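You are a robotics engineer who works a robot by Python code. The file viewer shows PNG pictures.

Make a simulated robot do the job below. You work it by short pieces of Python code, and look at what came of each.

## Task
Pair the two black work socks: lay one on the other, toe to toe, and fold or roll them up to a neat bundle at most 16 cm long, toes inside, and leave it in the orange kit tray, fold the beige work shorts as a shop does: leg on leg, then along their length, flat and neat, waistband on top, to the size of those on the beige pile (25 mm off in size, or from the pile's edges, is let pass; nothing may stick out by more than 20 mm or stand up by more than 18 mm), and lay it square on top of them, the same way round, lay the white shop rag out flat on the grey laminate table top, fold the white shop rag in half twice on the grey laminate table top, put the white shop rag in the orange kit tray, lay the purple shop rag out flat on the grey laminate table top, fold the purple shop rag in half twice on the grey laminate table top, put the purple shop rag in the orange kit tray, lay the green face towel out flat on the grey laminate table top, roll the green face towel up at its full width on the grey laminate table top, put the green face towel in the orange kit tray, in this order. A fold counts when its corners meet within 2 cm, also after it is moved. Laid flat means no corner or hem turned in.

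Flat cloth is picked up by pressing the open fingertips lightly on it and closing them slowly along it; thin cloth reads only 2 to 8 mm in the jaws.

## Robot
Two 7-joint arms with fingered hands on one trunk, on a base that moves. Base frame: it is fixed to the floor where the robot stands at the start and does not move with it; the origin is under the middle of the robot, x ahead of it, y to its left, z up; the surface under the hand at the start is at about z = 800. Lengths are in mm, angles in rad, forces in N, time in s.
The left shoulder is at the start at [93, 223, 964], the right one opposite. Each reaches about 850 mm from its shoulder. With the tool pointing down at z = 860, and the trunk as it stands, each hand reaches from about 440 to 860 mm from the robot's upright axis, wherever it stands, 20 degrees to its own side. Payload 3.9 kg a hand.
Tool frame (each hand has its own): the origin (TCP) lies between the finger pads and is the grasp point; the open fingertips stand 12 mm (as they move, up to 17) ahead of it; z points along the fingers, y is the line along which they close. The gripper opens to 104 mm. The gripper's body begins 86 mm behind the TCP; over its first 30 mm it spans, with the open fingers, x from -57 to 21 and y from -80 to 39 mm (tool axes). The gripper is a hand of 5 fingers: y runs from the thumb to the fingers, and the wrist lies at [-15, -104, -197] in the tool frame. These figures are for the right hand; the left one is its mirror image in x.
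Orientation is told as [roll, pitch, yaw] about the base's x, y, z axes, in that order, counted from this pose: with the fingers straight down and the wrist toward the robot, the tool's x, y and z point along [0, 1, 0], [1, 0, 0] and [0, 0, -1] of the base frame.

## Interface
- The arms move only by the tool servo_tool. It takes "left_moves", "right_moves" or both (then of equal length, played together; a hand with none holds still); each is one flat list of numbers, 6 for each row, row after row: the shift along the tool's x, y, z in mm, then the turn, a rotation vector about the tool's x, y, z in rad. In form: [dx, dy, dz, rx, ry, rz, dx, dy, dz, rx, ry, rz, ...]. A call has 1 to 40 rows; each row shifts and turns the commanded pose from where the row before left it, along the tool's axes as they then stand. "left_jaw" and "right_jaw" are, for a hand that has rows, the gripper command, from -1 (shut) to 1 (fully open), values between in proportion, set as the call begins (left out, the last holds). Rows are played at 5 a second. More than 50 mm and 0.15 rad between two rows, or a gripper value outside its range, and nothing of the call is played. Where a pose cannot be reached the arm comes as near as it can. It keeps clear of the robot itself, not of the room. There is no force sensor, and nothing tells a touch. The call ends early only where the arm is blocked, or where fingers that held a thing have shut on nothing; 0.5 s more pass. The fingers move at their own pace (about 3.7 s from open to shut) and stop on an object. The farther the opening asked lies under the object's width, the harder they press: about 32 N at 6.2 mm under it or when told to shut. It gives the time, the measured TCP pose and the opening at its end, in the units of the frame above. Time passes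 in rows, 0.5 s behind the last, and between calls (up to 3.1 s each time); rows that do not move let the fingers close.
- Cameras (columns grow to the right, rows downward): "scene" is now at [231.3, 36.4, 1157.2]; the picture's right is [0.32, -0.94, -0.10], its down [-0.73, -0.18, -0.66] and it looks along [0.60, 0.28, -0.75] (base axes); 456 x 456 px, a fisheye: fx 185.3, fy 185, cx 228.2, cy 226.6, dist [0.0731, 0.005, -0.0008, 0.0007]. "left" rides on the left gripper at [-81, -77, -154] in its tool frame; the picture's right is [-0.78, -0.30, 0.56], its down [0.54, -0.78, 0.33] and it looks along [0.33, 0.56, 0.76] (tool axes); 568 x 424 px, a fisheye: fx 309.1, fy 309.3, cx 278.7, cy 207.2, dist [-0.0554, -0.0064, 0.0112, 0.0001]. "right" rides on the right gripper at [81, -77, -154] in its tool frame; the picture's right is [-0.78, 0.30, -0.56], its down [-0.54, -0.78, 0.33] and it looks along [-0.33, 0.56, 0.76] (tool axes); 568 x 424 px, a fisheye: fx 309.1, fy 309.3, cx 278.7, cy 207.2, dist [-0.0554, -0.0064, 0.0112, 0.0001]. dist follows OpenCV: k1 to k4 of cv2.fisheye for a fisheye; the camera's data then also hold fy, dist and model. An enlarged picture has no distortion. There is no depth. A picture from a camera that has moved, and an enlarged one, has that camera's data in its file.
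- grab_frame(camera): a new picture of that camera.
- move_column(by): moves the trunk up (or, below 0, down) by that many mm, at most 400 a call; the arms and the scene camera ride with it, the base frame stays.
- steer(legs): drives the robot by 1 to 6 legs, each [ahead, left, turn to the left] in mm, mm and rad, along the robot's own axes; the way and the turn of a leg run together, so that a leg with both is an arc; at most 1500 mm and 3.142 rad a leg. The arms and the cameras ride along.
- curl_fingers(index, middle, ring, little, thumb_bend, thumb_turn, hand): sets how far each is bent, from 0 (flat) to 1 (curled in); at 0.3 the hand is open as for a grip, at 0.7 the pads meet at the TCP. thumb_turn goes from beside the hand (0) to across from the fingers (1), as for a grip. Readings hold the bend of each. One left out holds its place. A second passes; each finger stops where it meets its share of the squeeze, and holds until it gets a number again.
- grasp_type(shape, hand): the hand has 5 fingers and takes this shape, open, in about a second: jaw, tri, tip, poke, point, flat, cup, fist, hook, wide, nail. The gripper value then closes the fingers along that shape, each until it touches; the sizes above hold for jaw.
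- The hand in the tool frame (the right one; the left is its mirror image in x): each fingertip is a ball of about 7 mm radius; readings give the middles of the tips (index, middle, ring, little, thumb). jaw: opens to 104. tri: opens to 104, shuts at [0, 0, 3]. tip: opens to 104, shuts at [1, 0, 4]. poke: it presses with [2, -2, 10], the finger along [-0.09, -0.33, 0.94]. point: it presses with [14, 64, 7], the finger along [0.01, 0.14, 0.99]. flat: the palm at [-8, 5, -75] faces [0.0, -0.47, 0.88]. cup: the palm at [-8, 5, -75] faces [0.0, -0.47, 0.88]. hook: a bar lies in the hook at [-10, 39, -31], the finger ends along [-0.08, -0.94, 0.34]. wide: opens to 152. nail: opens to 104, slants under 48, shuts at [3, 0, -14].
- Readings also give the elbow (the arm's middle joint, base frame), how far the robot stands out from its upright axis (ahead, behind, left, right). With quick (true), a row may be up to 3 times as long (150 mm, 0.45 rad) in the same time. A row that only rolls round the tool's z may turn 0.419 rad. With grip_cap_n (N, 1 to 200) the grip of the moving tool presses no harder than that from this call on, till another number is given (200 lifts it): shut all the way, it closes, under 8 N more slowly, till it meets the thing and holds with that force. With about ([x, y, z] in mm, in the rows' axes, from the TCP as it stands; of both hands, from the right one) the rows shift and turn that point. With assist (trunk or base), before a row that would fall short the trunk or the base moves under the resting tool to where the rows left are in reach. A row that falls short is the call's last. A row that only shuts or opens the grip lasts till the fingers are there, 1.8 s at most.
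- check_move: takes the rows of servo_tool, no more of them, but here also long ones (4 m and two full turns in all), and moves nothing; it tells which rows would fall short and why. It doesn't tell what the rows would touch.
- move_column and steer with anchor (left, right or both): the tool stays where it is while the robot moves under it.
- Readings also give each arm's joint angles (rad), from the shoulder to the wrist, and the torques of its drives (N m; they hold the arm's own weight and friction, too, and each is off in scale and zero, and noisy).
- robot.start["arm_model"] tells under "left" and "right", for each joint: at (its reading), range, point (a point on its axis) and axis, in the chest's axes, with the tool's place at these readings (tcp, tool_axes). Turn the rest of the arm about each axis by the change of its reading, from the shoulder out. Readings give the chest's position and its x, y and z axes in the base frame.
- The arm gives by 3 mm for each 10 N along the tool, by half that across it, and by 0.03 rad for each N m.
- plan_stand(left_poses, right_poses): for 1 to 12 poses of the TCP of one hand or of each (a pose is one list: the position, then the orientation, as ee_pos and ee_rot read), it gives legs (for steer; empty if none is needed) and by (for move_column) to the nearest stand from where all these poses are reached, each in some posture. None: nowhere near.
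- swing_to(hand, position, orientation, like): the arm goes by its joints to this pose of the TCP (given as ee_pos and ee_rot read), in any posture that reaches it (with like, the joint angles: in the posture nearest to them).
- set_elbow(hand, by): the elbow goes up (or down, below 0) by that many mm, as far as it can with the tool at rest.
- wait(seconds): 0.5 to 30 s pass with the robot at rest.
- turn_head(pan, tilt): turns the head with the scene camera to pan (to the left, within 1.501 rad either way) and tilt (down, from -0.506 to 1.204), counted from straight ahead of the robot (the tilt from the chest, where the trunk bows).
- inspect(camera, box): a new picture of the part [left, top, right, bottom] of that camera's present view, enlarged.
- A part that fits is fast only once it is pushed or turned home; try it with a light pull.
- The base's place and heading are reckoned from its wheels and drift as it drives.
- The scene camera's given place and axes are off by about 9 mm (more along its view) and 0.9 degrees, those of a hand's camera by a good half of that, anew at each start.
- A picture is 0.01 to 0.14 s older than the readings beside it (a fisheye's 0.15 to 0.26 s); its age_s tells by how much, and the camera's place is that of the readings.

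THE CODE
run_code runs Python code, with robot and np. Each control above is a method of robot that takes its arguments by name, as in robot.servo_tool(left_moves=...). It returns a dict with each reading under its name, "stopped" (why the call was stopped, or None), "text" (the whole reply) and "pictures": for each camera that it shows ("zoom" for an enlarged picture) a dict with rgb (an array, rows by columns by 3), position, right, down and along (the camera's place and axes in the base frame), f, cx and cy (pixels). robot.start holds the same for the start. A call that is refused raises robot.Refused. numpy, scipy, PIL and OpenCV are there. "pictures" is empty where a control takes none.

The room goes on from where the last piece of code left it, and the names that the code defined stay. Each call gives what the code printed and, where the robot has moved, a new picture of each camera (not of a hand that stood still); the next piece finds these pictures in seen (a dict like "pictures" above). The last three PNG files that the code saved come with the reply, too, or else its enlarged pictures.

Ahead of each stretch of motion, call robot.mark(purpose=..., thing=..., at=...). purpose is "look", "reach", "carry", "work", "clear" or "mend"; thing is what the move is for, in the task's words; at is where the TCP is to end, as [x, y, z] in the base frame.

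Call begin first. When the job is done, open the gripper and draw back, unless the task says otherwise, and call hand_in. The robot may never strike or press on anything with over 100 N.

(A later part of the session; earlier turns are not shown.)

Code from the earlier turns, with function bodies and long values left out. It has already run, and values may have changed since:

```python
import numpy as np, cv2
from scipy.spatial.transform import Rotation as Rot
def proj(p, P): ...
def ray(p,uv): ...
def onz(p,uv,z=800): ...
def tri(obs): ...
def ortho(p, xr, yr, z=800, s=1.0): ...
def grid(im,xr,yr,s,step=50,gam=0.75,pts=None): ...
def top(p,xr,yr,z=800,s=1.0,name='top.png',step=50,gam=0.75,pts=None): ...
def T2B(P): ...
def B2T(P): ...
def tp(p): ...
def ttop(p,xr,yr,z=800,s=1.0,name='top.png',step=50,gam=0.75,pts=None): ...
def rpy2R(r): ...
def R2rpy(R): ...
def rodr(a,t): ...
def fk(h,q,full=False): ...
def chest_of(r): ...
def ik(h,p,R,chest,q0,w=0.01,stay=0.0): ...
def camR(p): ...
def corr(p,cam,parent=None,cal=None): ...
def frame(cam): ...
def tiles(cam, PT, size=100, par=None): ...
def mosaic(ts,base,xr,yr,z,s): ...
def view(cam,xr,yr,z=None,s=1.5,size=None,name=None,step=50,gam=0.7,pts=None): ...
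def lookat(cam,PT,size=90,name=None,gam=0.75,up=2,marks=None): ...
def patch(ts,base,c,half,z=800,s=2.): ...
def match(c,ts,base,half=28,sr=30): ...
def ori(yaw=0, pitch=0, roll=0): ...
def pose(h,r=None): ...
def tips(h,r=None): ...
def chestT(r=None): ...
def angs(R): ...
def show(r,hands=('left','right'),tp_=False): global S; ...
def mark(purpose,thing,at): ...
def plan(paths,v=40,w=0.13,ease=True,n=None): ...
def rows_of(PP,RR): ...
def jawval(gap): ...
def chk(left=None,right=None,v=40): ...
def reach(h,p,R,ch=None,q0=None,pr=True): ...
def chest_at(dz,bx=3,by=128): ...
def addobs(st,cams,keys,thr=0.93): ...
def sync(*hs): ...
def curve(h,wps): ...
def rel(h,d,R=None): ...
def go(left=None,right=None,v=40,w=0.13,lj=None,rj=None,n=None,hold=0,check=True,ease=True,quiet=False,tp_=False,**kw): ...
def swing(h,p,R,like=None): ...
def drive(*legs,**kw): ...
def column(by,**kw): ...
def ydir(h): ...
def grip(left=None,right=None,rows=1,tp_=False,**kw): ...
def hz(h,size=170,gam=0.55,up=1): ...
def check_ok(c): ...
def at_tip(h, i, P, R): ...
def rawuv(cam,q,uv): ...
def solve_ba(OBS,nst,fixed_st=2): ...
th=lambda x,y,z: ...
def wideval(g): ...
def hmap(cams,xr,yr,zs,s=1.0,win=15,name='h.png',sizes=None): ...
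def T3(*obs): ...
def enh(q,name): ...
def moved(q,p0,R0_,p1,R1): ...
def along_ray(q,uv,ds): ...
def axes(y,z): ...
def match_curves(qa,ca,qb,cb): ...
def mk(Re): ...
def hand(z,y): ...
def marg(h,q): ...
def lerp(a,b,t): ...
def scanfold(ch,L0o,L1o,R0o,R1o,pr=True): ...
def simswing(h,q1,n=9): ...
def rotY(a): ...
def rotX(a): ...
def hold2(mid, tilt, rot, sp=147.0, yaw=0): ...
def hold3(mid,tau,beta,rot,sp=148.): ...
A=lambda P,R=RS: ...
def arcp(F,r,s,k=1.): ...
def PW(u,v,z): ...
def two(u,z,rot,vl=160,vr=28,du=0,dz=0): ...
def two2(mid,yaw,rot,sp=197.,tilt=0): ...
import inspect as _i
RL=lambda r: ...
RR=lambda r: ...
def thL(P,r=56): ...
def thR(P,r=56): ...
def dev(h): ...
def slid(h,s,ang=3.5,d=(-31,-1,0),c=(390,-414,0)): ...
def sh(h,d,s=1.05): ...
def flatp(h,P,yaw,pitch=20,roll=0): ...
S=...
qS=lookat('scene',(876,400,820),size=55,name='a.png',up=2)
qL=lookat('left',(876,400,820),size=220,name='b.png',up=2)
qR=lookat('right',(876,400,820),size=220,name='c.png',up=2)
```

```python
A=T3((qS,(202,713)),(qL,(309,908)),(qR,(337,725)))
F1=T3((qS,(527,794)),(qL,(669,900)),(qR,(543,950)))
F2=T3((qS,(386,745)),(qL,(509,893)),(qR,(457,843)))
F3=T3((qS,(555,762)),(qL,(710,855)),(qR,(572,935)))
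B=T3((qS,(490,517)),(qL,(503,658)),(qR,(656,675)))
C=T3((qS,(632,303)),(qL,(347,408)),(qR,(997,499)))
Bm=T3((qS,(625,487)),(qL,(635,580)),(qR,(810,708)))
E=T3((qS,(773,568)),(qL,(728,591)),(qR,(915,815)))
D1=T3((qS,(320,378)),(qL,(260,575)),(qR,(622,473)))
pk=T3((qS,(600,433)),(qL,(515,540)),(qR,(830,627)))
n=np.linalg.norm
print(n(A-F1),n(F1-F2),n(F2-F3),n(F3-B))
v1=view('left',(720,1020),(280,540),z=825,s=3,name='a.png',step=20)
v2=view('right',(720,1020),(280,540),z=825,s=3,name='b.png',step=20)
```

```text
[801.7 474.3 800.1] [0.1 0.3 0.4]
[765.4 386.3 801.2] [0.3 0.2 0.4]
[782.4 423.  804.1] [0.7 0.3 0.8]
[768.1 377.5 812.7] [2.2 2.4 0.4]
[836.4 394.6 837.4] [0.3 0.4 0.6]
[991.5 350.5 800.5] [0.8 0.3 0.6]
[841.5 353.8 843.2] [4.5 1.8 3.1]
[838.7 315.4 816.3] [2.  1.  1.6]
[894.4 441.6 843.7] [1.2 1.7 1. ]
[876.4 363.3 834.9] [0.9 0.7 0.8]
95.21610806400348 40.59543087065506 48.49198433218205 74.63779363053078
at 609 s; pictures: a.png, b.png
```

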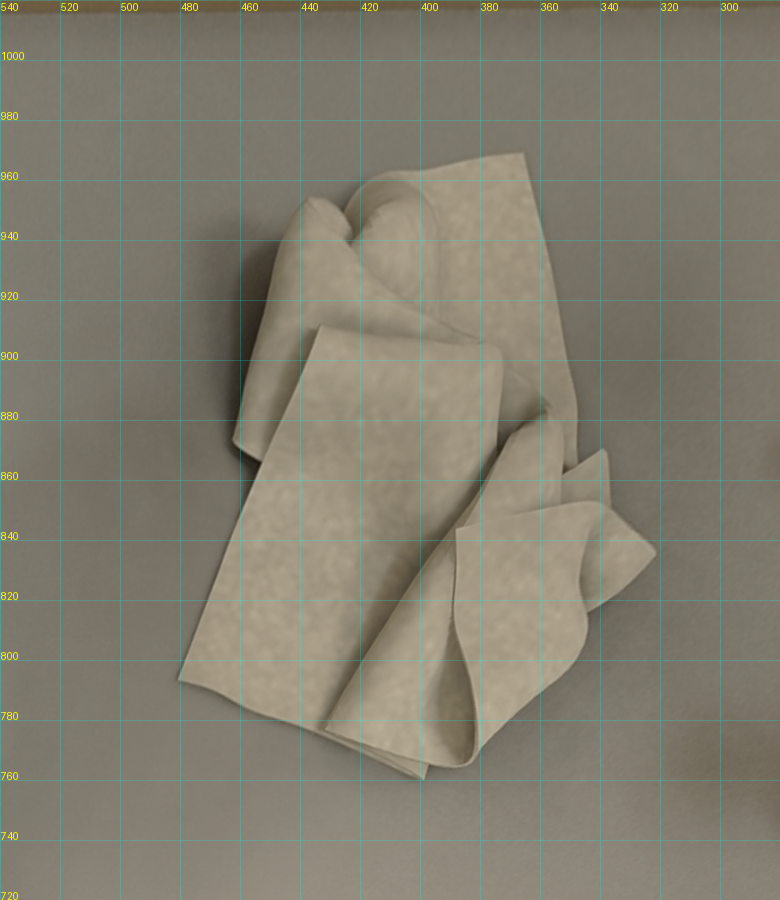

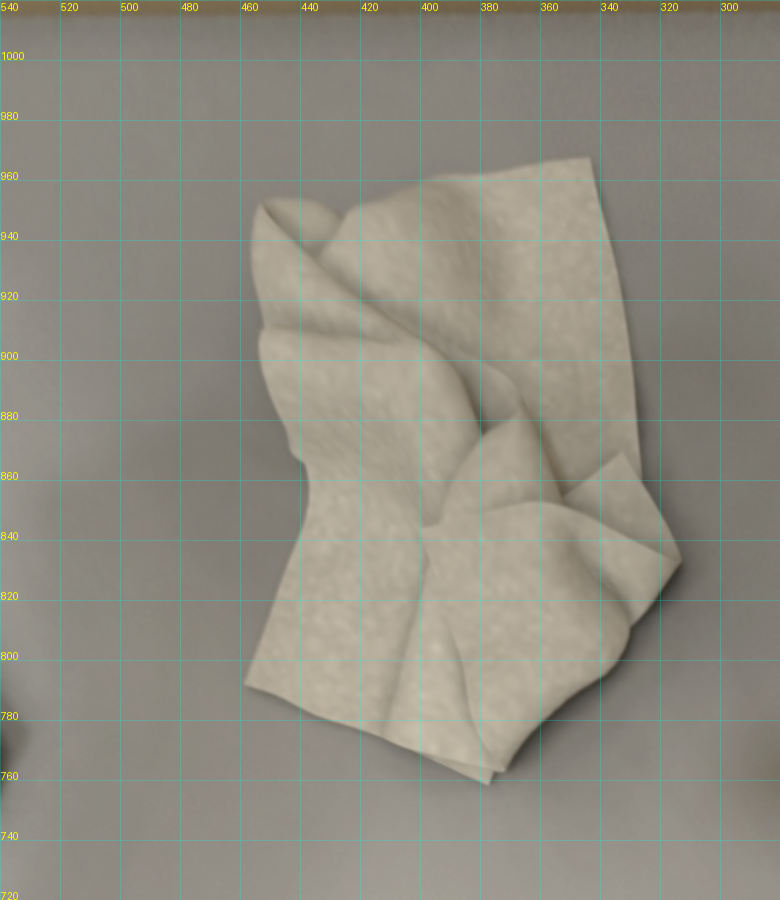

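```python
def leaned(yaw,pitch,lean):
    R=ori(yaw,pitch,0); a=np.array([np.cos(np.radians(yaw)),np.sin(np.radians(yaw)),0])
    return Rot.from_rotvec(a*np.radians(lean)).as_matrix()@R
print(np.round(ori(0,0,20),2), np.round(leaned(0,0,20),2))
print(chest_at(150,88,371)); print(S['chest position'],S['chest axes'])
for dz in (150,100,50,0):
  for by in (371,470):
    ch=chest_at(dz,95,by)
    print('--',dz,by)
    for yaw,pit,ln in ((53,-20,-30),(65,-15,-35),(40,-15,-20)):
        reach('right',np.array([828,384,838.]),leaned(yaw,pit,ln),ch)
    reach('left',np.array([800,460,812.]),ori(-22,0,-10),ch)
```

```text
[[ 0.    1.    0.  ]
 [ 0.94  0.    0.34]
 [ 0.34  0.   -0.94]] [[ 0.    1.    0.  ]
 [ 0.94  0.    0.34]
 [ 0.34  0.   -0.94]]
(array([  81.7,  371. , 1137. ]), array([[ 1.  ,  0.  ,  0.07],
       [ 0.  ,  1.  ,  0.  ],
       [-0.07,  0.  ,  1.  ]]))
[-51.8, 375.1, 1137.0] [[0.9377, 0.3397, -0.0736], [-0.3406, 0.9402, -0.0002], [0.0691, 0.0252, 0.9973]]
-- 150 371
right [828. 384. 838.] [ 43. -17. -32.] q [ 1.45 -0.35 -1.33  0.13  0.85 -0.9  -0.37] err 27.2 0.06 el [ 424.  277. 1083.]
right [828. 384. 838.] [ 56. -12. -36.] q [ 1.43 -0.31 -1.27  0.17  0.9  -0.76 -0.65] err 3.0 0.01 el [ 428.  265. 1075.]
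right [828. 384. 838.] [ 35. -14. -21.] q [ 1.47 -0.32 -1.32  0.13  0.98 -0.93 -0.22] err 32.8 0.07 el [ 429.  267. 1089.]
left [800. 460. 812.] [-22.  -0. -10.] q [ 1.28  0.19 -1.09  0.64  1.23 -0.88 -0.03] err 0.0 0.0 el [ 434.  638. 1030.]
-- 150 470
right [828. 384. 838.] [ 43. -17. -32.] q [ 1.45 -0.2  -1.23  0.16  0.86 -0.92 -0.53] err 3.5 0.01 el [ 440.  330. 1082.]
right [828. 384. 838.] [ 56. -12. -36.] q [ 1.35  0.09 -1.26  0.71  0.83 -0.89 -0.54] err 0.0 0.0 el [ 443.  235. 1045.]
right [828. 384. 838.] [ 35. -14. -21.] q [ 1.48 -0.17 -1.29  0.14  1.06 -0.95 -0.39] err 11.7 0.03 el [ 443.  321. 1088.]
left [800. 460. 812.] [-22.  -0. -10.] q [ 1.35 -0.06 -1.19  0.39  1.26 -0.8   0.03] err 0.2 0.0 el [ 442.  652. 1050.]
-- 100 371
right [828. 384. 838.] [ 43. -17. -32.] q [ 1.62 -0.37 -1.29  0.14  0.87 -1.03 -0.39] err 9.2 0.02 el [ 446.  282. 1055.]
right [828. 384. 838.] [ 56. -12. -36.] q [ 1.55 -0.09 -1.37  0.67  0.87 -0.99 -0.38] err 0.0 0.0 el [ 469.  196. 1029.]
right [828. 384. 838.] [ 35. -14. -21.] q [ 1.64 -0.33 -1.22  0.14  0.94 -1.06 -0.24] err 15.2 0.04 el [ 452.  271. 1060.]
left [800. 460. 812.] [-22.  -0. -10.] q [ 1.4   0.33 -1.13  0.94  1.2  -0.99  0.19] err 0.0 0.0 el [451. 681. 988.]
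-- 100 470
right [828. 384. 838.] [ 43. -17. -32.] q [ 1.58  0.02 -1.35  0.65  0.9  -1.15 -0.3 ] err 0.0 0.0 el [ 474.  259. 1036.]
right [828. 384. 838.] [ 56. -12. -36.] q [ 1.49  0.2  -1.29  0.97  0.85 -1.04 -0.43] err 0.0 0.0 el [ 467.  200. 1011.]
right [828. 384. 838.] [ 35. -14. -21.] q [ 1.61 -0.03 -1.31  0.47  1.03 -1.14 -0.23] err 0.1 0.0 el [ 474.  275. 1047.]
left [800. 460. 812.] [-22.  -0. -10.] q [ 1.46  0.11 -1.25  0.8   1.17 -0.93  0.32] err 0.0 0.0 el [ 467.  710. 1003.]
-- 50 371
right [828. 384. 838.] [ 43. -17. -32.] q [ 1.78 -0.25 -1.4   0.42  0.98 -1.21 -0.27] err 0.2 0.0 el [ 482.  246. 1021.]
right [828. 384. 838.] [ 56. -12. -36.] q [ 1.72 -0.01 -1.4   0.88  0.92 -1.13 -0.29] err 0.0 0.0 el [ 497.  168. 1001.]
right [828. 384. 838.] [ 35. -14. -21.] q [ 1.81 -0.33 -1.3   0.18  1.05 -1.19 -0.22] err 2.1 0.01 el [ 474.  269. 1032.]
left [800. 460. 812.] [-22.  -0. -10.] q [ 1.57  0.42 -1.19  1.13  1.24 -1.07  0.32] err 0.0 0.0 el [470. 709. 960.]
-- 50 470
right [828. 384. 838.] [ 43. -17. -32.] q [ 1.76  0.11 -1.42  0.87  1.   -1.27 -0.21] err 0.0 0.0 el [ 497.  228. 1012.]
right [828. 384. 838.] [ 56. -12. -36.] q [ 1.68  0.27 -1.34  1.13  0.93 -1.15 -0.35] err 0.0 0.0 el [489. 177. 988.]
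right [828. 384. 838.] [ 35. -14. -21.] q [ 1.77  0.09 -1.39  0.74  1.11 -1.27 -0.1 ] err 0.0 0.0 el [ 498.  234. 1018.]
left [800. 460. 812.] [-22.  -0. -10.] q [ 1.62  0.2  -1.27  1.01  1.18 -1.04  0.46] err 0.0 0.0 el [491. 738. 971.]
-- 0 371
right [828. 384. 838.] [ 43. -17. -32.] q [ 1.96 -0.15 -1.46  0.65  1.08 -1.34 -0.18] err 0.0 0.0 el [510. 216. 996.]
right [828. 384. 838.] [ 56. -12. -36.] q [ 1.91  0.04 -1.42  1.01  1.01 -1.23 -0.24] err 0.0 0.0 el [518. 152. 980.]
right [828. 384. 838.] [ 35. -14. -21.] q [ 1.97 -0.18 -1.41  0.5   1.17 -1.33 -0.07] err 0.1 0.0 el [ 507.  224. 1001.]
left [800. 460. 812.] [-22.  -0. -10.] q [ 1.75  0.48 -1.23  1.25  1.3  -1.15  0.41] err 0.0 0.0 el [489. 727. 937.]
-- 0 470
right [828. 384. 838.] [ 43. -17. -32.] q [ 1.95  0.17 -1.47  0.99  1.1  -1.35 -0.15] err 0.0 0.0 el [516. 210. 994.]
right [828. 384. 838.] [ 56. -12. -36.] q [ 1.87  0.31 -1.38  1.23  1.03 -1.23 -0.3 ] err 0.0 0.0 el [508. 163. 969.]
right [828. 384. 838.] [ 35. -14. -21.] q [ 1.96  0.15 -1.44  0.88  1.21 -1.36 -0.03] err 0.0 0.0 el [516. 214. 997.]
left [800. 460. 812.] [-22.  -0. -10.] q [ 1.79  0.26 -1.29  1.14  1.23 -1.13  0.55] err 0.0 0.0 el [512. 756. 946.]
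at 609 s; pictures: none, as the robot has not moved
```

```python
mark('reach','white shop rag',(827,385,838))
column(-50,anchor='both'); sync()
RB=leaned(62,-19,-35)
def midp(P,R): return (np.array(P,float)-R@np.array([0,0,3.5]),R)
pB=midp((829,384.5,836),RB)
print('cam',np.round(pB[0]+RB@np.array([81,-77,-154])),'wrist',np.round(pB[0]+RB@np.array([-15,-104,-197])))
for t in S['right_fingertips'][1:4]: print(np.round(pB[0]+RB@np.array(t)))
R_=[((795,330,925),leaned(32,-8,-8)),midp((828,387,880),leaned(58,-18,-31)),midp((830,386.5,852),RB)]
L=[((775,600,945),ori(-8,5,-20)),((765,625,935),ori(-16,4,-18)),((760,630,930),ori(-18,4,-16))]
print(chk(left=L,right=R_+[])['text'][:100], chk(right=R_+[pB])['text'][:100])
go(left=L,right=R_,v=30,lj=jawval(30),rj=jawval(40),hold=5,grip_cap_n=20)
qS=lookat('scene',(836,395,830),size=50,name='a.png',up=2)
qL=lookat('left',(836,395,830),size=110,name='b.png',up=2,marks=None)
qR=lookat('right',(836,395,830),size=170,name='c.png',up=2)
print(np.round(tips('right')[[0,4]],1))
```

```text
t 610.2 stopped None baseT [ 88. 371.] -0.004
  left [780.4 566.9 950.9] ypr [  0.1   5.  -20.1] gap 91.6 q [ 1.36  0.58 -0.78  1.28  1.01 -1.22  0.58] el [ 404.  759. 1000.]
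  right [770.8 245.8 951.6] ypr [ 0.2  5.2 19.9] gap 94.9 q [ 1.6   0.59 -1.27  1.35  1.15 -1.03  0.88] el [ 415.  -19. 1060.]
cam [672. 443. 932.] wrist [ 711.  410. 1028.]
[817. 406. 882.]
[824. 401. 898.]
[829. 400. 909.]
right hand would fall short: row 10, 11 (row 10: the arm is stretched; short by 13.0 mm and 0.087 ra right hand would fall short: row 10, 11 (row 10: the arm is stretched; short by 19.0 mm and 0.122 ra
CHECK: right hand would fall short: row 10, 11 (row 10: the arm is stretched; short by 17.0 mm and 0.122 rad; the last pose is in reach with the trunk moved by -50.0 mm; with assist the robot looks for a place from which the rows are in reach)
left fingertips at the last pose, as now bent (base frame): [[557.0, 853.0, 931.0], [491.0, 873.0, 971.0], [487.0, 891.0, 974.0], [486.0, 903.0, 977.0], [439.0, 849.0, 924.0]]
right fingertips at the last pose, as now bent (base frame): [[665.0, 698.0, 836.0], [629.0, 662.0, 896.0], [637.0, 661.0, 912.0], [643.0, 662.0, 925.0], [628.0, 594.0, 868.0]]
Traceback (most recent call last):
  File "code207", line 11, in <module>
    go(left=L,right=R_,v=30,lj=jawval(30),rj=jawval(40),hold=5,grip_cap_n=20)
    ~~^^^^^^^^^^^^^^^^^^^^^^^^^^^^^^^^^^^^^^^^^^^^^^^^^^^^^^^^^^^^^^^^^^^^^^^
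RuntimeError: not reachable
at 611 s; pictures: scene
```

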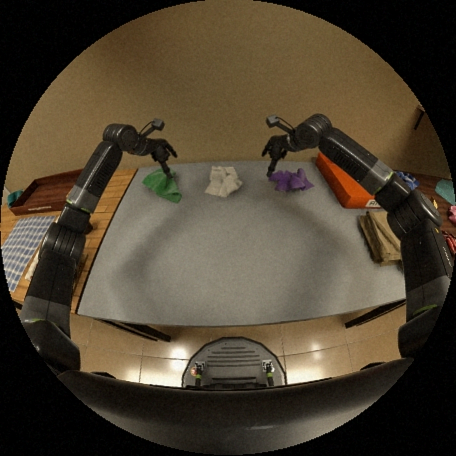

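```python
for yaw,pit,ln in ((65,-16,-42),(70,-15,-40),(62,-15,-46),(72,-18,-44)):
    RB=leaned(yaw,pit,ln); pB=midp((829,384.5,836),RB)
    R_=[((790,330,925),leaned(32,-6,-12)),midp((822,385,880),leaned(yaw-3,pit+2,ln+2)),pB]
    print(yaw,pit,ln,chk(right=R_)['text'][:90].replace('\n',' '),'cam',np.round(pB[0]+RB@np.array([81,-77,-154])),'wrist',np.round(pB[0]+RB@np.array([-15,-104,-197])))
```

```text
65 -16 -42 every row is in reach right fingertips at the last pose, as now bent (base frame): [[662.0 cam [657. 431. 910.] wrist [ 686.  402. 1011.]
70 -15 -40 every row is in reach right fingertips at the last pose, as now bent (base frame): [[657.0 cam [655. 412. 916.] wrist [ 690.  383. 1015.]
62 -15 -46 every row is in reach right fingertips at the last pose, as now bent (base frame): [[665.0 cam [654. 439. 897.] wrist [ 675.  411. 1000.]
72 -18 -44 every row is in reach right fingertips at the last pose, as now bent (base frame): [[657.0 cam [651. 416. 905.] wrist [ 681.  394. 1007.]
at 613 s; pictures: scene
```

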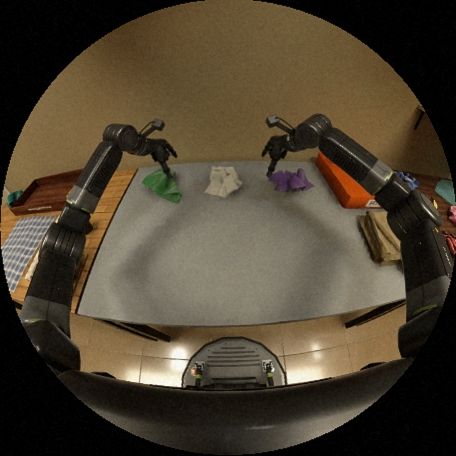

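```python
RB=leaned(65,-17,-42); pB=midp((829,384.5,836),RB)
R_=[((790,330,925),leaned(32,-6,-12)),midp((820,386,880),leaned(62,-15,-40)),midp((828,386.5,853),RB)]
L=[((775,600,945),ori(-8,5,-20)),((765,625,935),ori(-16,4,-18)),((760,630,930),ori(-18,4,-16))]
go(left=L,right=R_,v=30,lj=jawval(30),rj=jawval(40),hold=5,grip_cap_n=20)
qS=lookat('scene',(836,395,830),size=50,name='a.png',up=2)
qL=lookat('left',(836,395,830),size=110,name='b.png',up=2)
qR=lookat('right',(836,395,830),size=170,name='c.png',up=2)
print(np.round(tips('right')[[0,4]],1))
```

```text
t 620.0 stopped None baseT [ 88. 371.] -0.004
  left [760.9 629.8 929. ] ypr [-18.1   4.  -15.9] gap 28.6 q [ 1.34  0.65 -0.71  1.14  1.28 -1.27  0.03] el [390. 781. 999.]
  right [826.5 388.4 854.4] ypr [ 53.6 -12.5 -43.1] gap 39.6 q [ 1.64 -0.13 -1.66  0.65  0.97 -0.92 -0.25] el [ 455.  208. 1059.]
[[844.1 407.5 845.7]
 [811.9 364.7 858.6]]
at 620 s; pictures: scene, right, left, a.png, b.png, c.png
```

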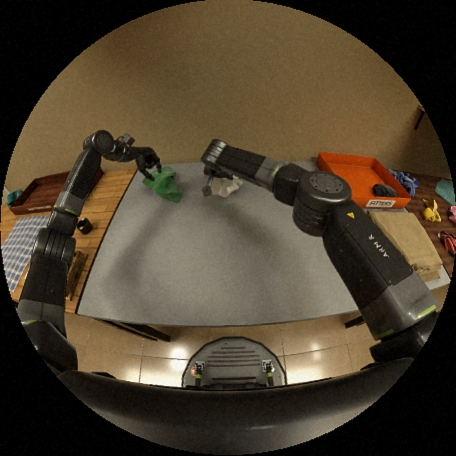

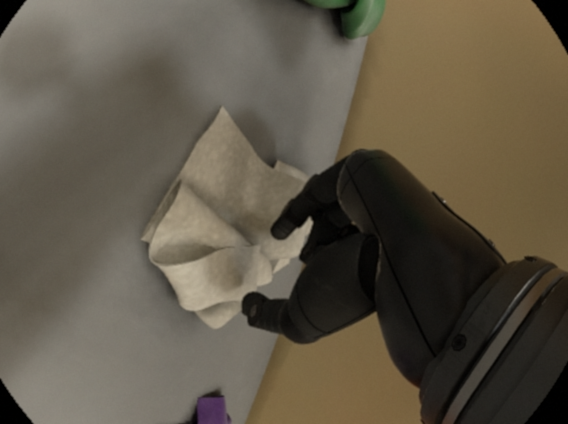

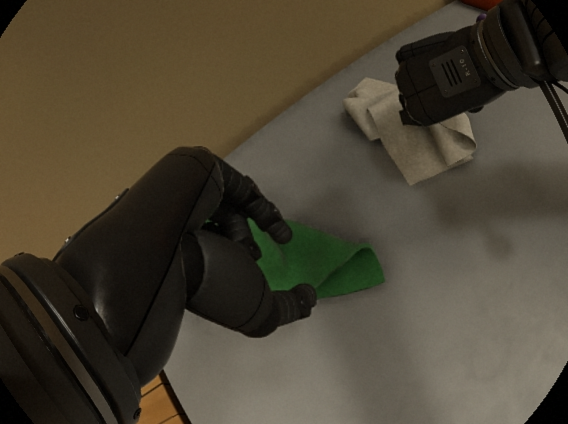

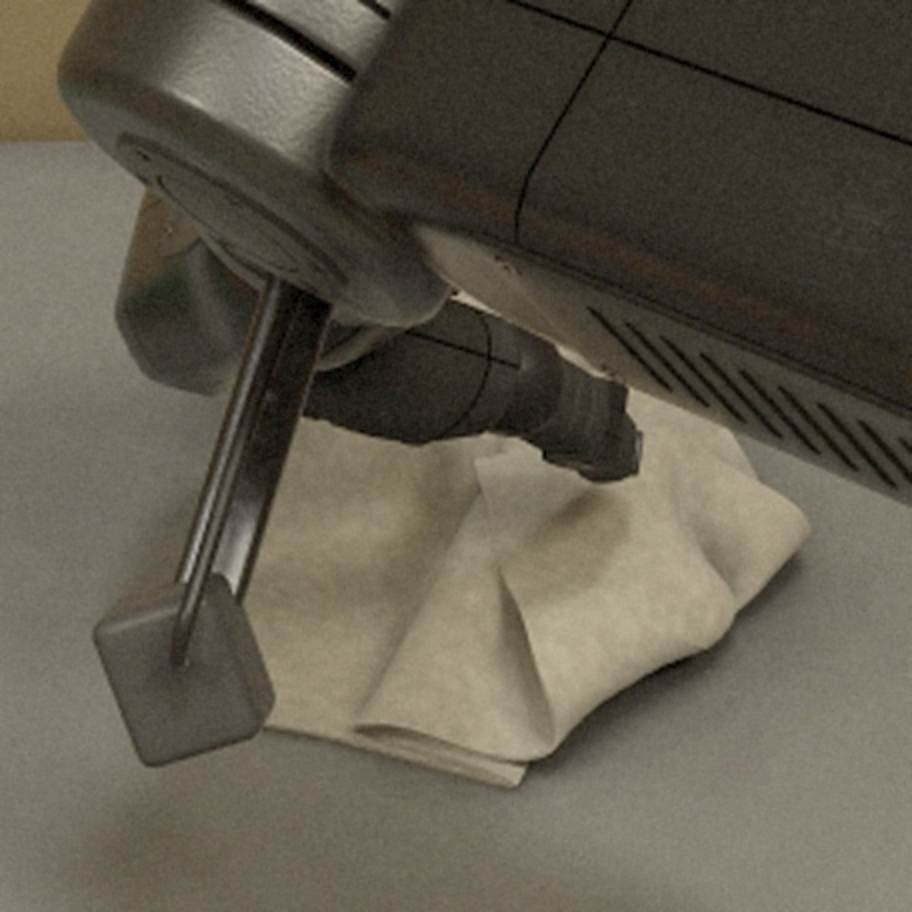

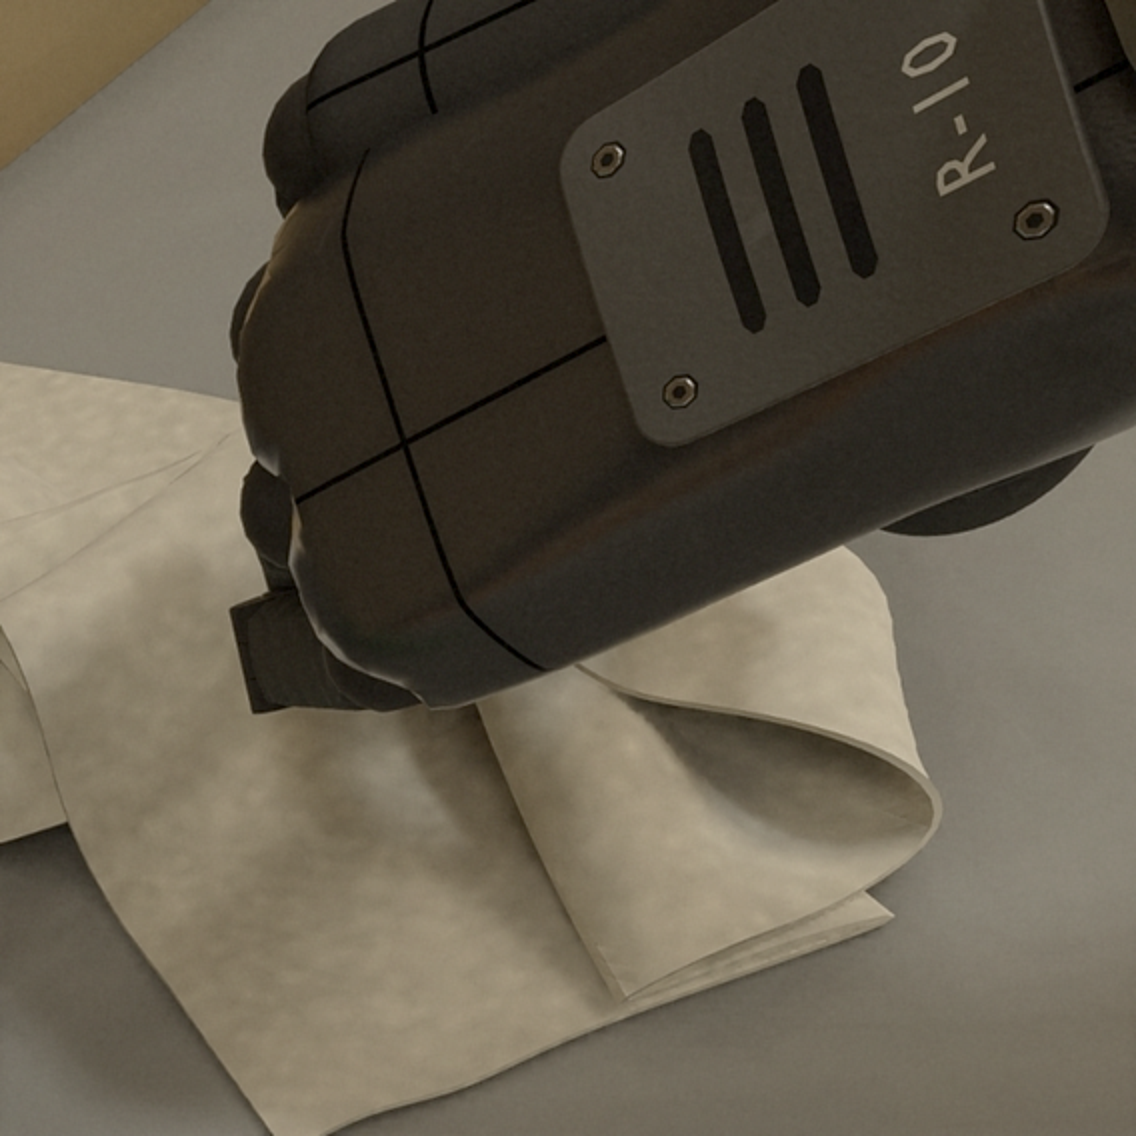

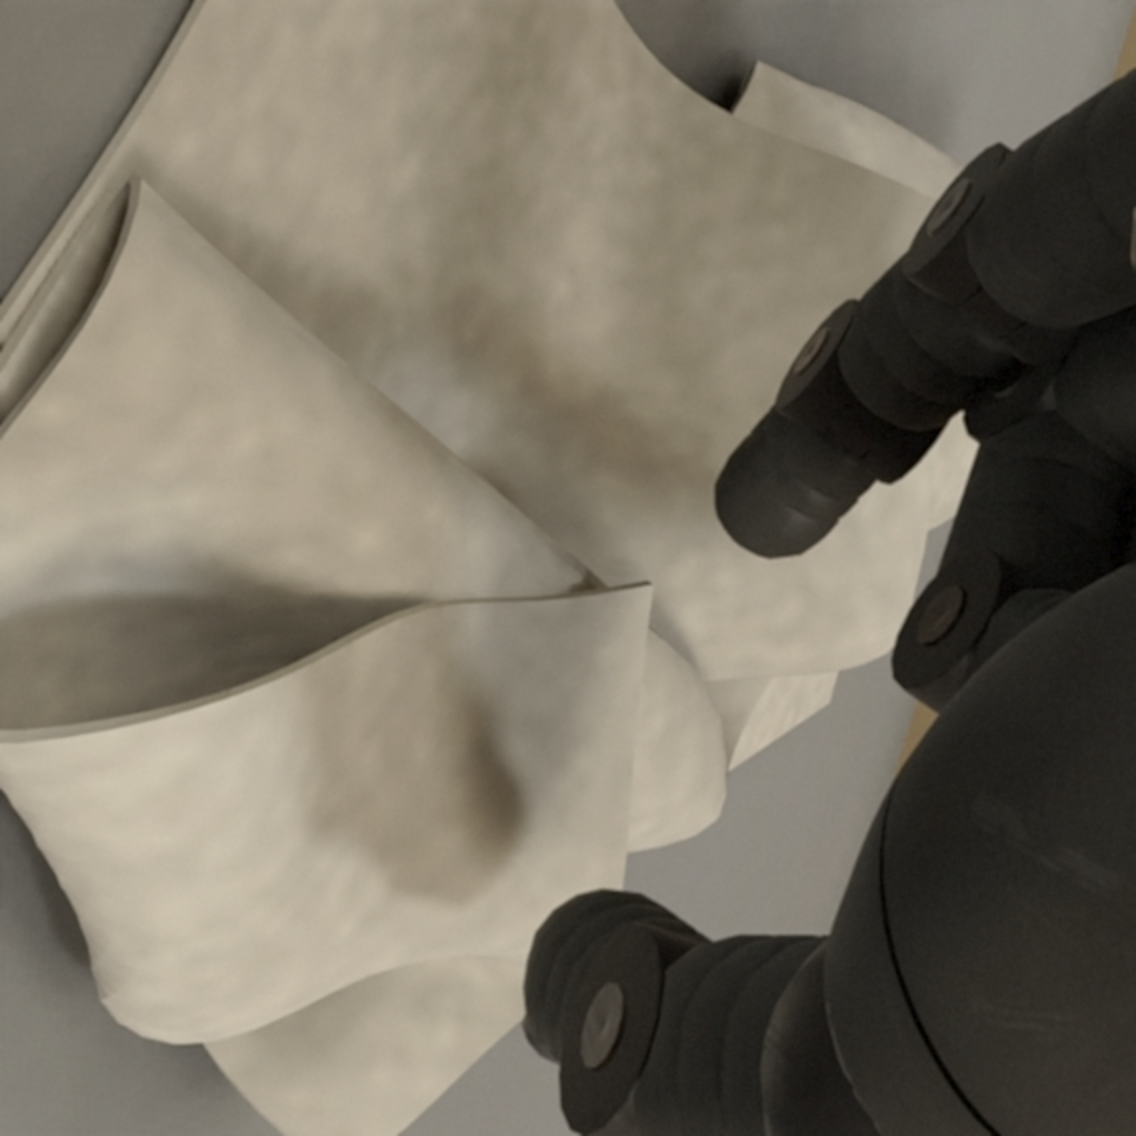

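```python
go(right=[midp((829,385,836),RB)],v=10)
go(right=[midp((829.5,385.5,841),RB)],n=7,rj=-1,hold=3)
qR0=lookat('right',(830,388,838),size=150,name='a.png',up=1)
mark('work','white shop rag',(815,370,870))
go(right=[midp((818,372,868),leaned(62,-12,-40))],v=12,hold=2)
qR=lookat('right',(820,378,850),size=260,name='b.png',up=2)
qS=lookat('scene',(836,395,830),size=50,name='c.png',up=2)
```

```text
t 621.0 stopped None baseT [ 88. 371.] -0.004
  right [827.6 387.  837. ] ypr [ 53.6 -12.5 -43.1] gap 39.6 q [ 1.61 -0.14 -1.66  0.62  0.95 -0.89 -0.24] el [ 453.  211. 1049.]
t 625.4 stopped None baseT [ 88. 371.] -0.004
  right [828.1 386.8 842.3] ypr [ 53.6 -12.5 -43.1] gap 0.0 q [ 1.61 -0.13 -1.66  0.62  0.95 -0.9  -0.25] el [ 453.  211. 1052.]
t 626.7 stopped None baseT [ 88. 371.] -0.004
  right [815.9 373.7 869.9] ypr [ 54.2  -9.4 -40.8] gap 0.0 q [ 1.67  0.01 -1.66  0.87  0.97 -0.93 -0.15] el [ 461.  163. 1070.]
at 627 s; pictures: scene, right, a.png, b.png, c.png
```

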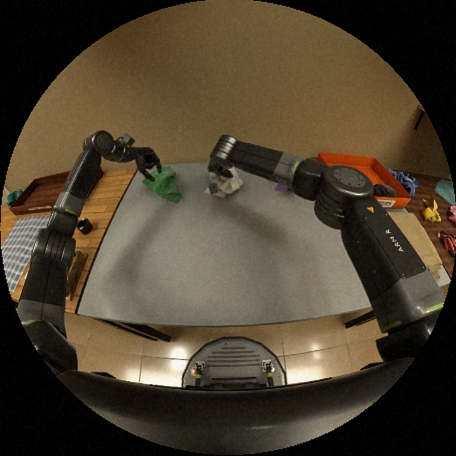

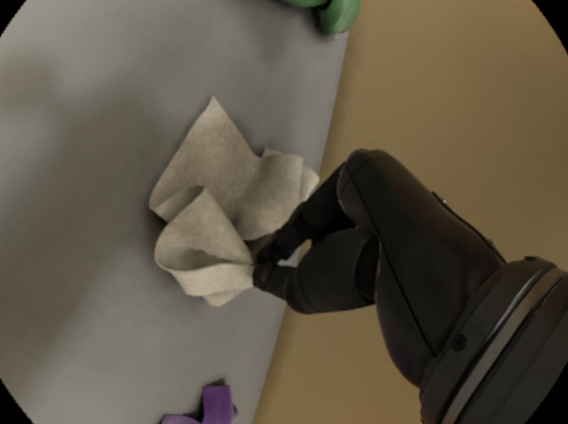

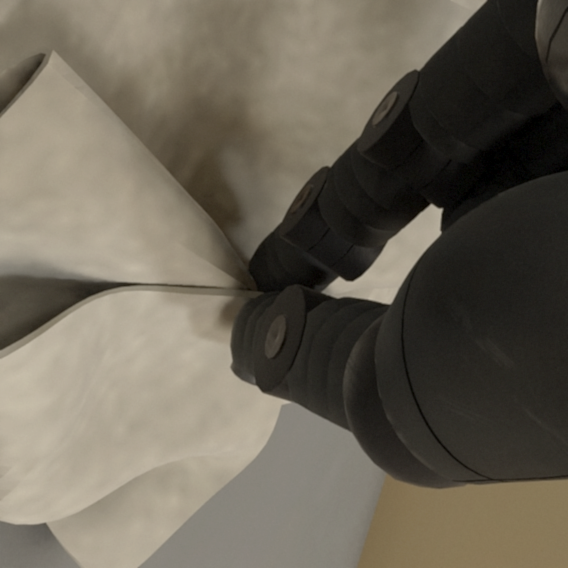

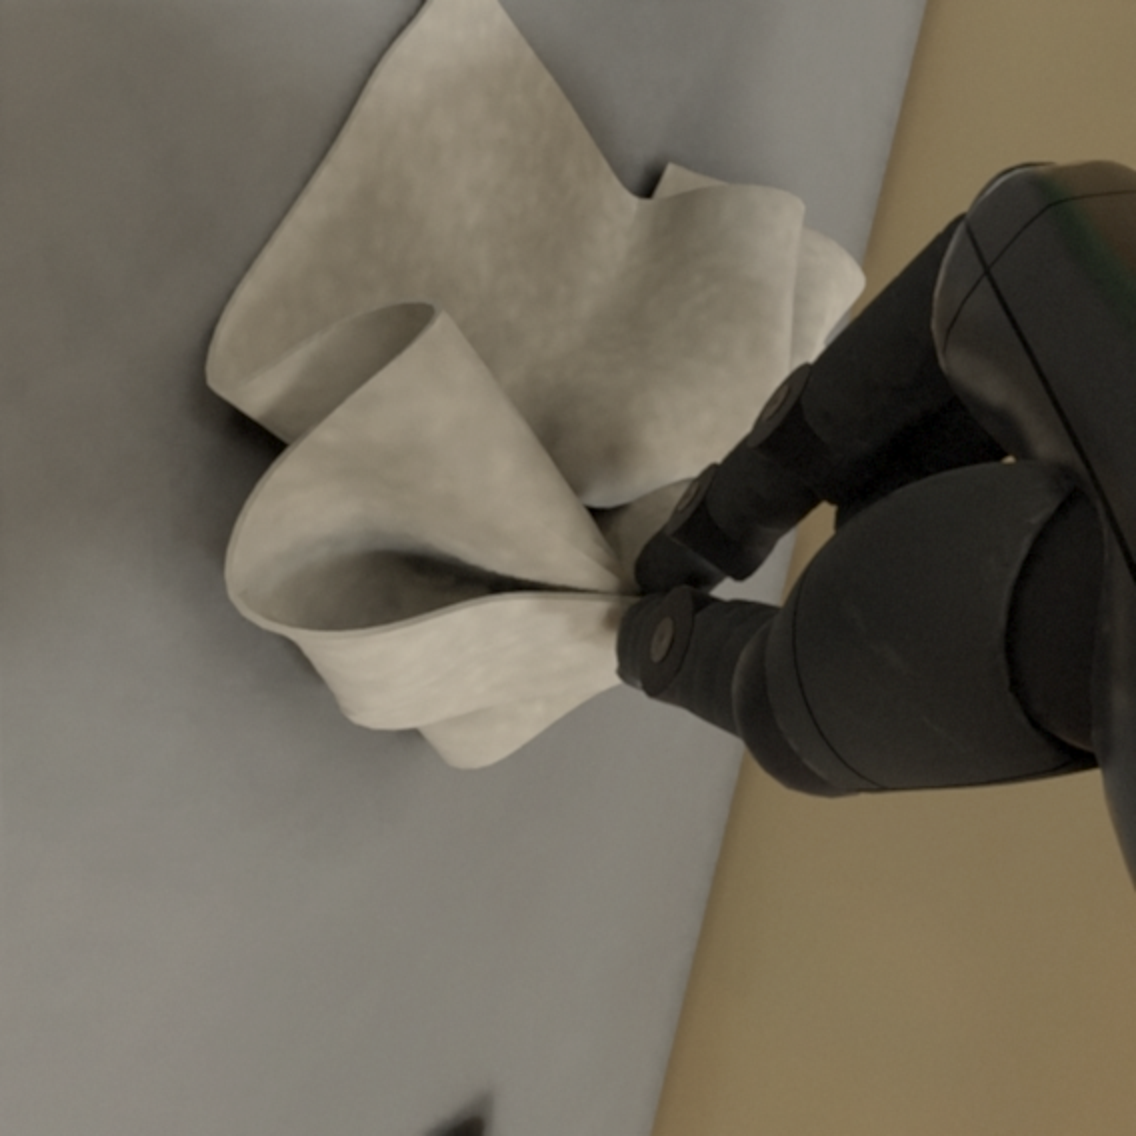

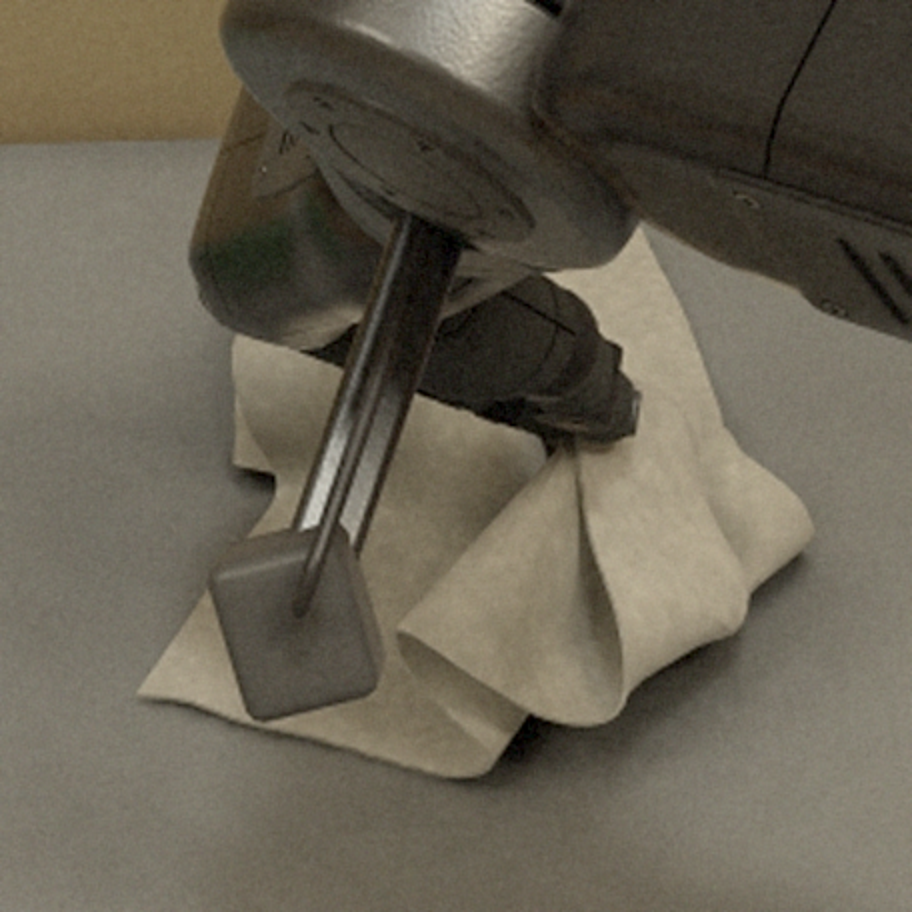

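```python
mark('work','white shop rag',(760,315,852))
go(right=[((790,345,868),leaned(45,-6,-15)),((760,315,852),ori(28,0,14))],
   left=[((760,590,915),ori(-20,3,-15)),((765,530,890),ori(-22,2,-14))],v=16,hold=3)
qS=lookat('scene',(800,390,820),size=70,name='a.png',up=2)
qL=lookat('left',(790,400,820),size=260,name='b.png',up=2)
qR=lookat('right',(775,360,835),size=260,name='c.png',up=2)
```

```text
t 630.2 stopped None baseT [ 88. 371.] -0.004
  left [765.6 529.6 888.6] ypr [-22.    2.  -14.1] gap 28.6 q [ 1.32  0.49 -0.82  1.15  1.18 -1.21  0.12] el [413. 734. 985.]
  right [760.3 315.2 850.7] ypr [28.  -0.  14.1] gap 0.0 q [ 1.49  0.37 -1.29  1.04  1.43 -0.97  0.2 ] el [ 439.   47. 1023.]
at 630 s; pictures: scene, right, left, a.png, b.png, c.png
```

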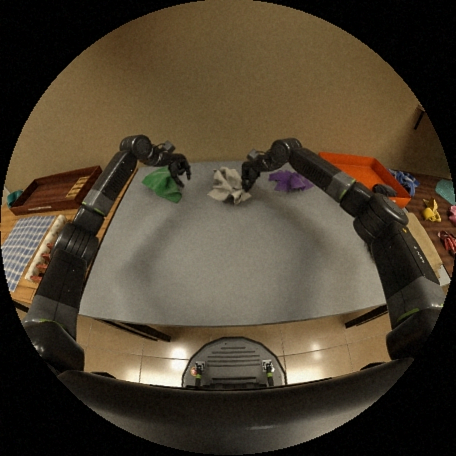

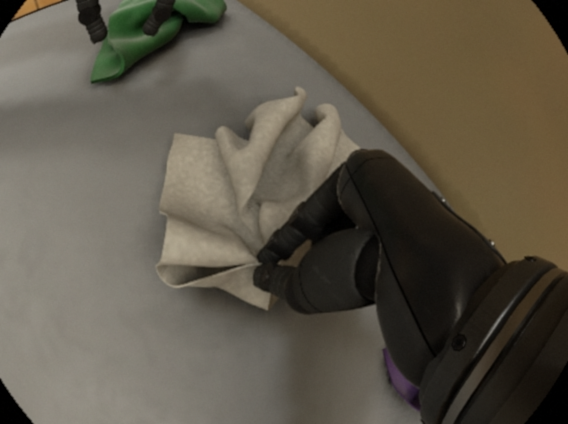

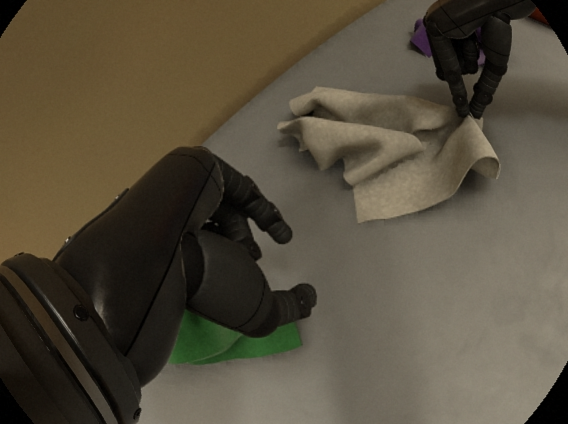

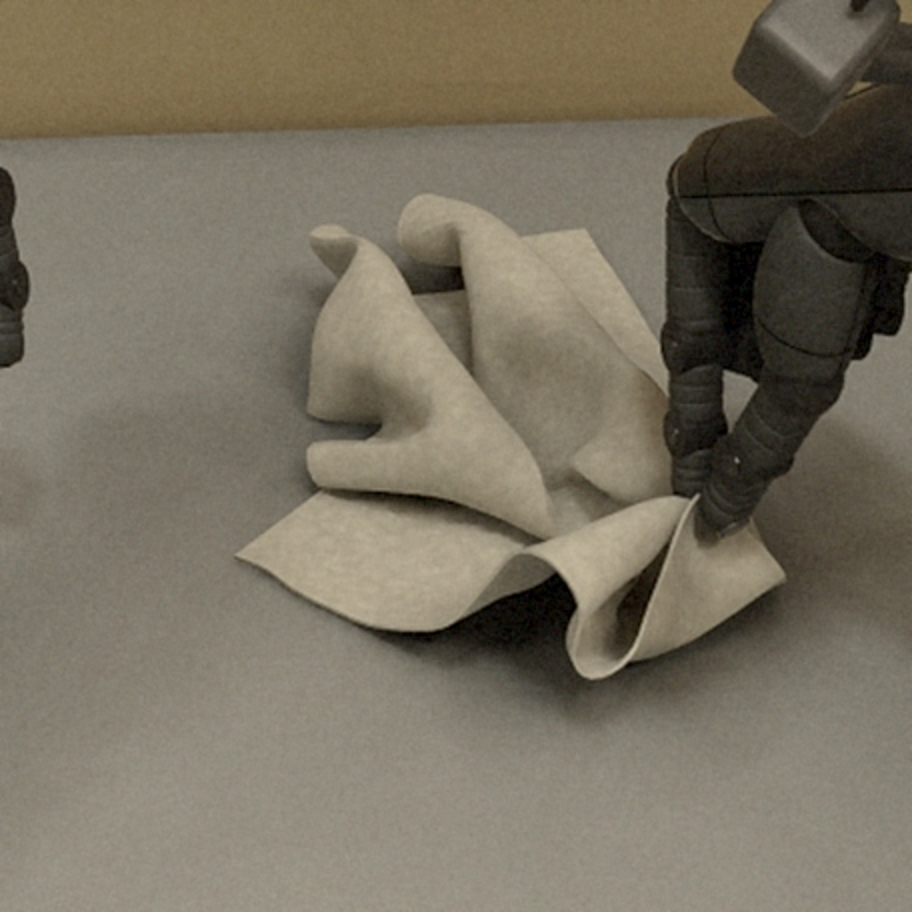

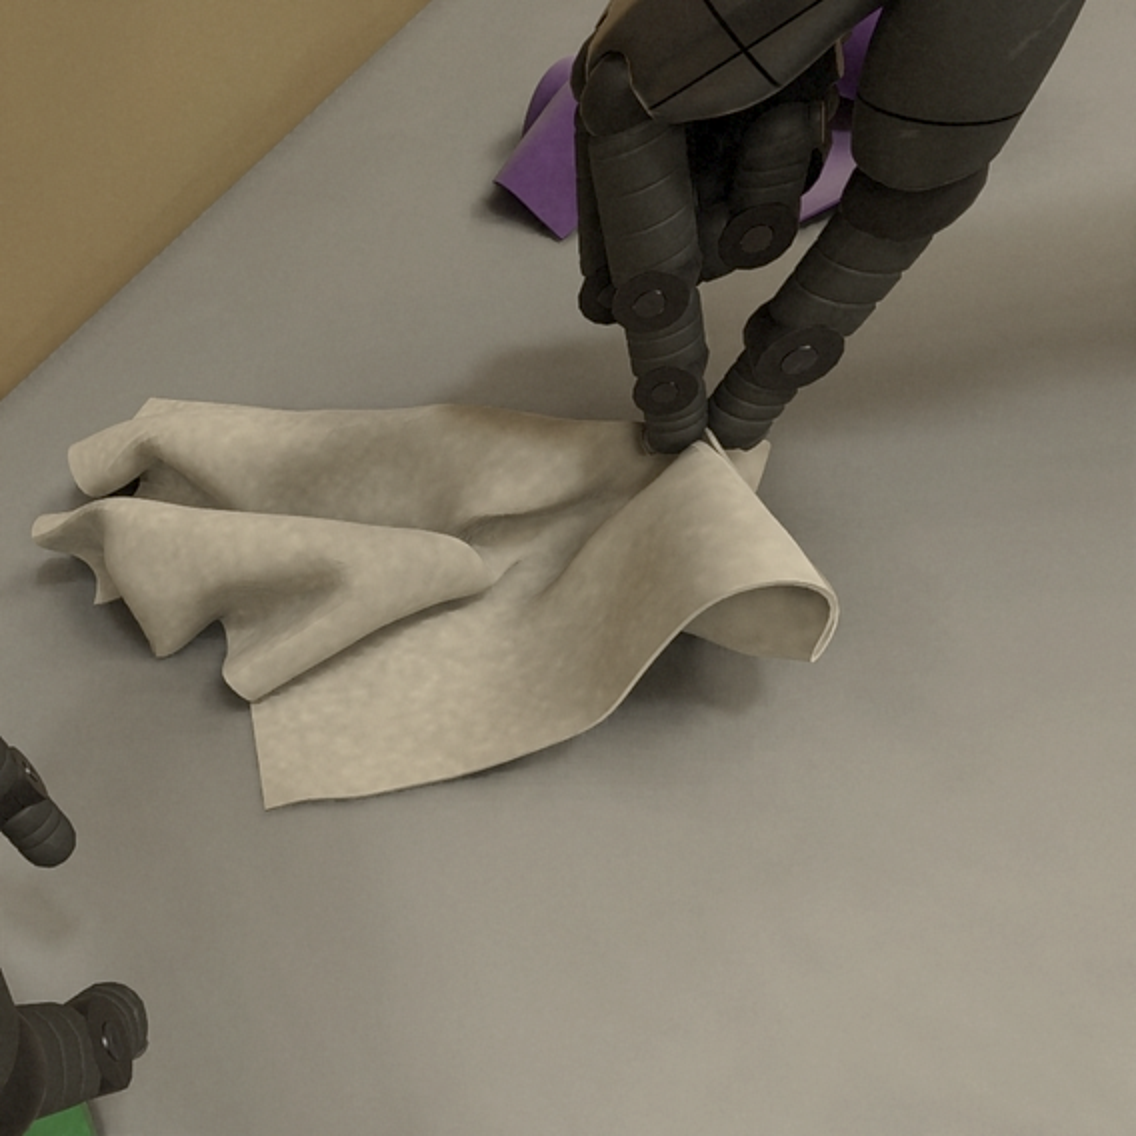

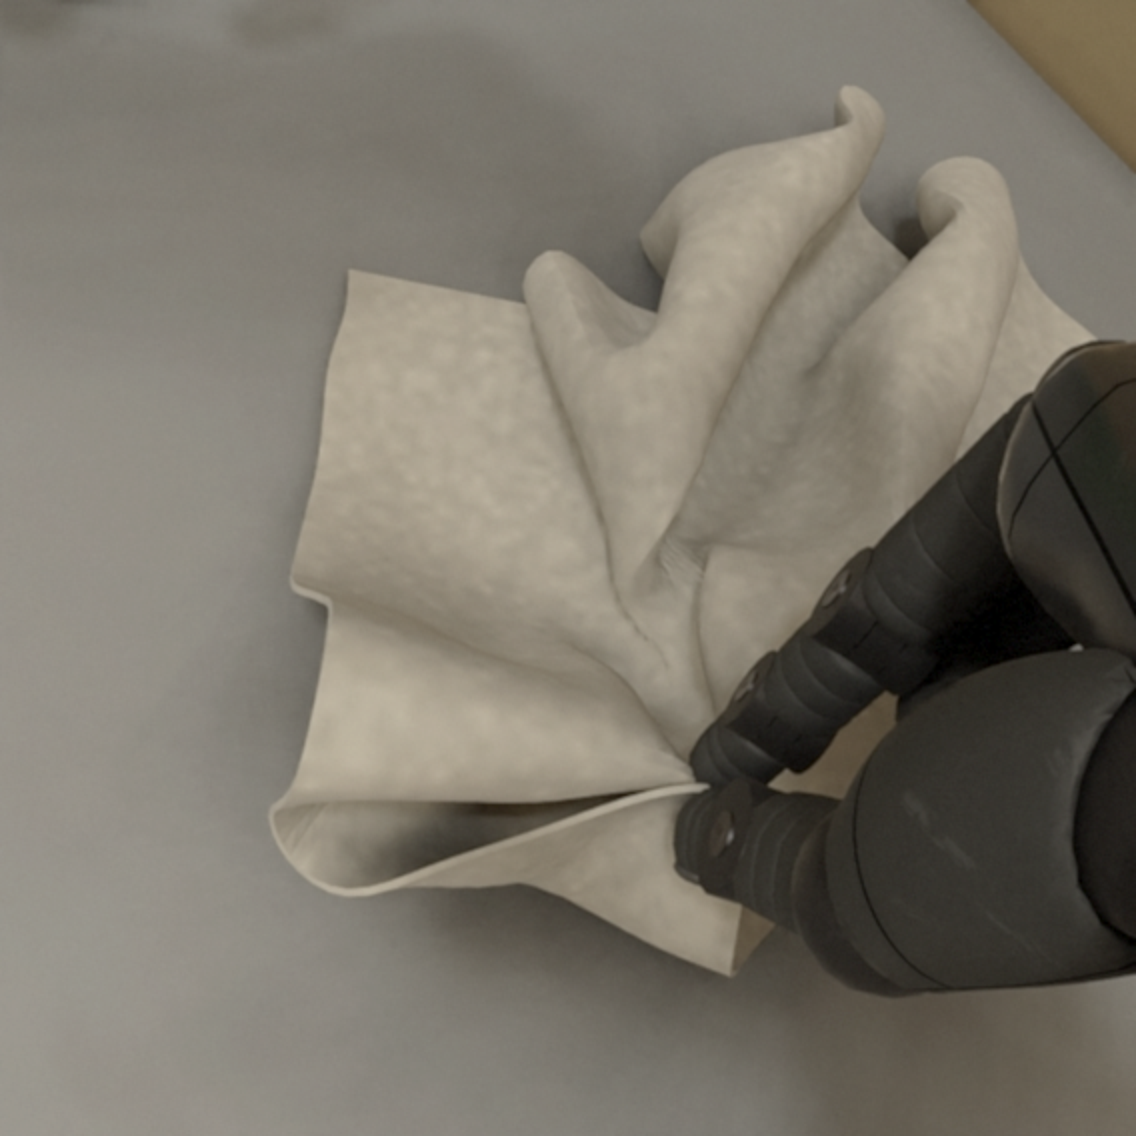

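```python
A=T3((qS,(236,556)),(qL,(265,808)),(qR,(349,269)))
a1=onz(qL,(470,770),801); a2=onz(qL,(252,705),801)
print(A,a1,a2)
e1=(a1-A)[:2]; e1/=n(e1); e2=(a2-A)[:2]; e2/=n(e2); print(e1,e2,np.degrees(np.arctan2(*(e1+e2)[::-1])), np.degrees(np.arctan2(*e2[::-1])))
```

```text
[789.5 462.2 800.8] [0.7 0.7 0.6]
[789.47 462.24 800.83] [752.18 414.87 801.  ] [820.02 436.23 801.  ]
[-0.62 -0.79] [ 0.76 -0.65] -84.30860604567617 -40.40606050705458
at 630 s; pictures: none, as the robot has not moved
```

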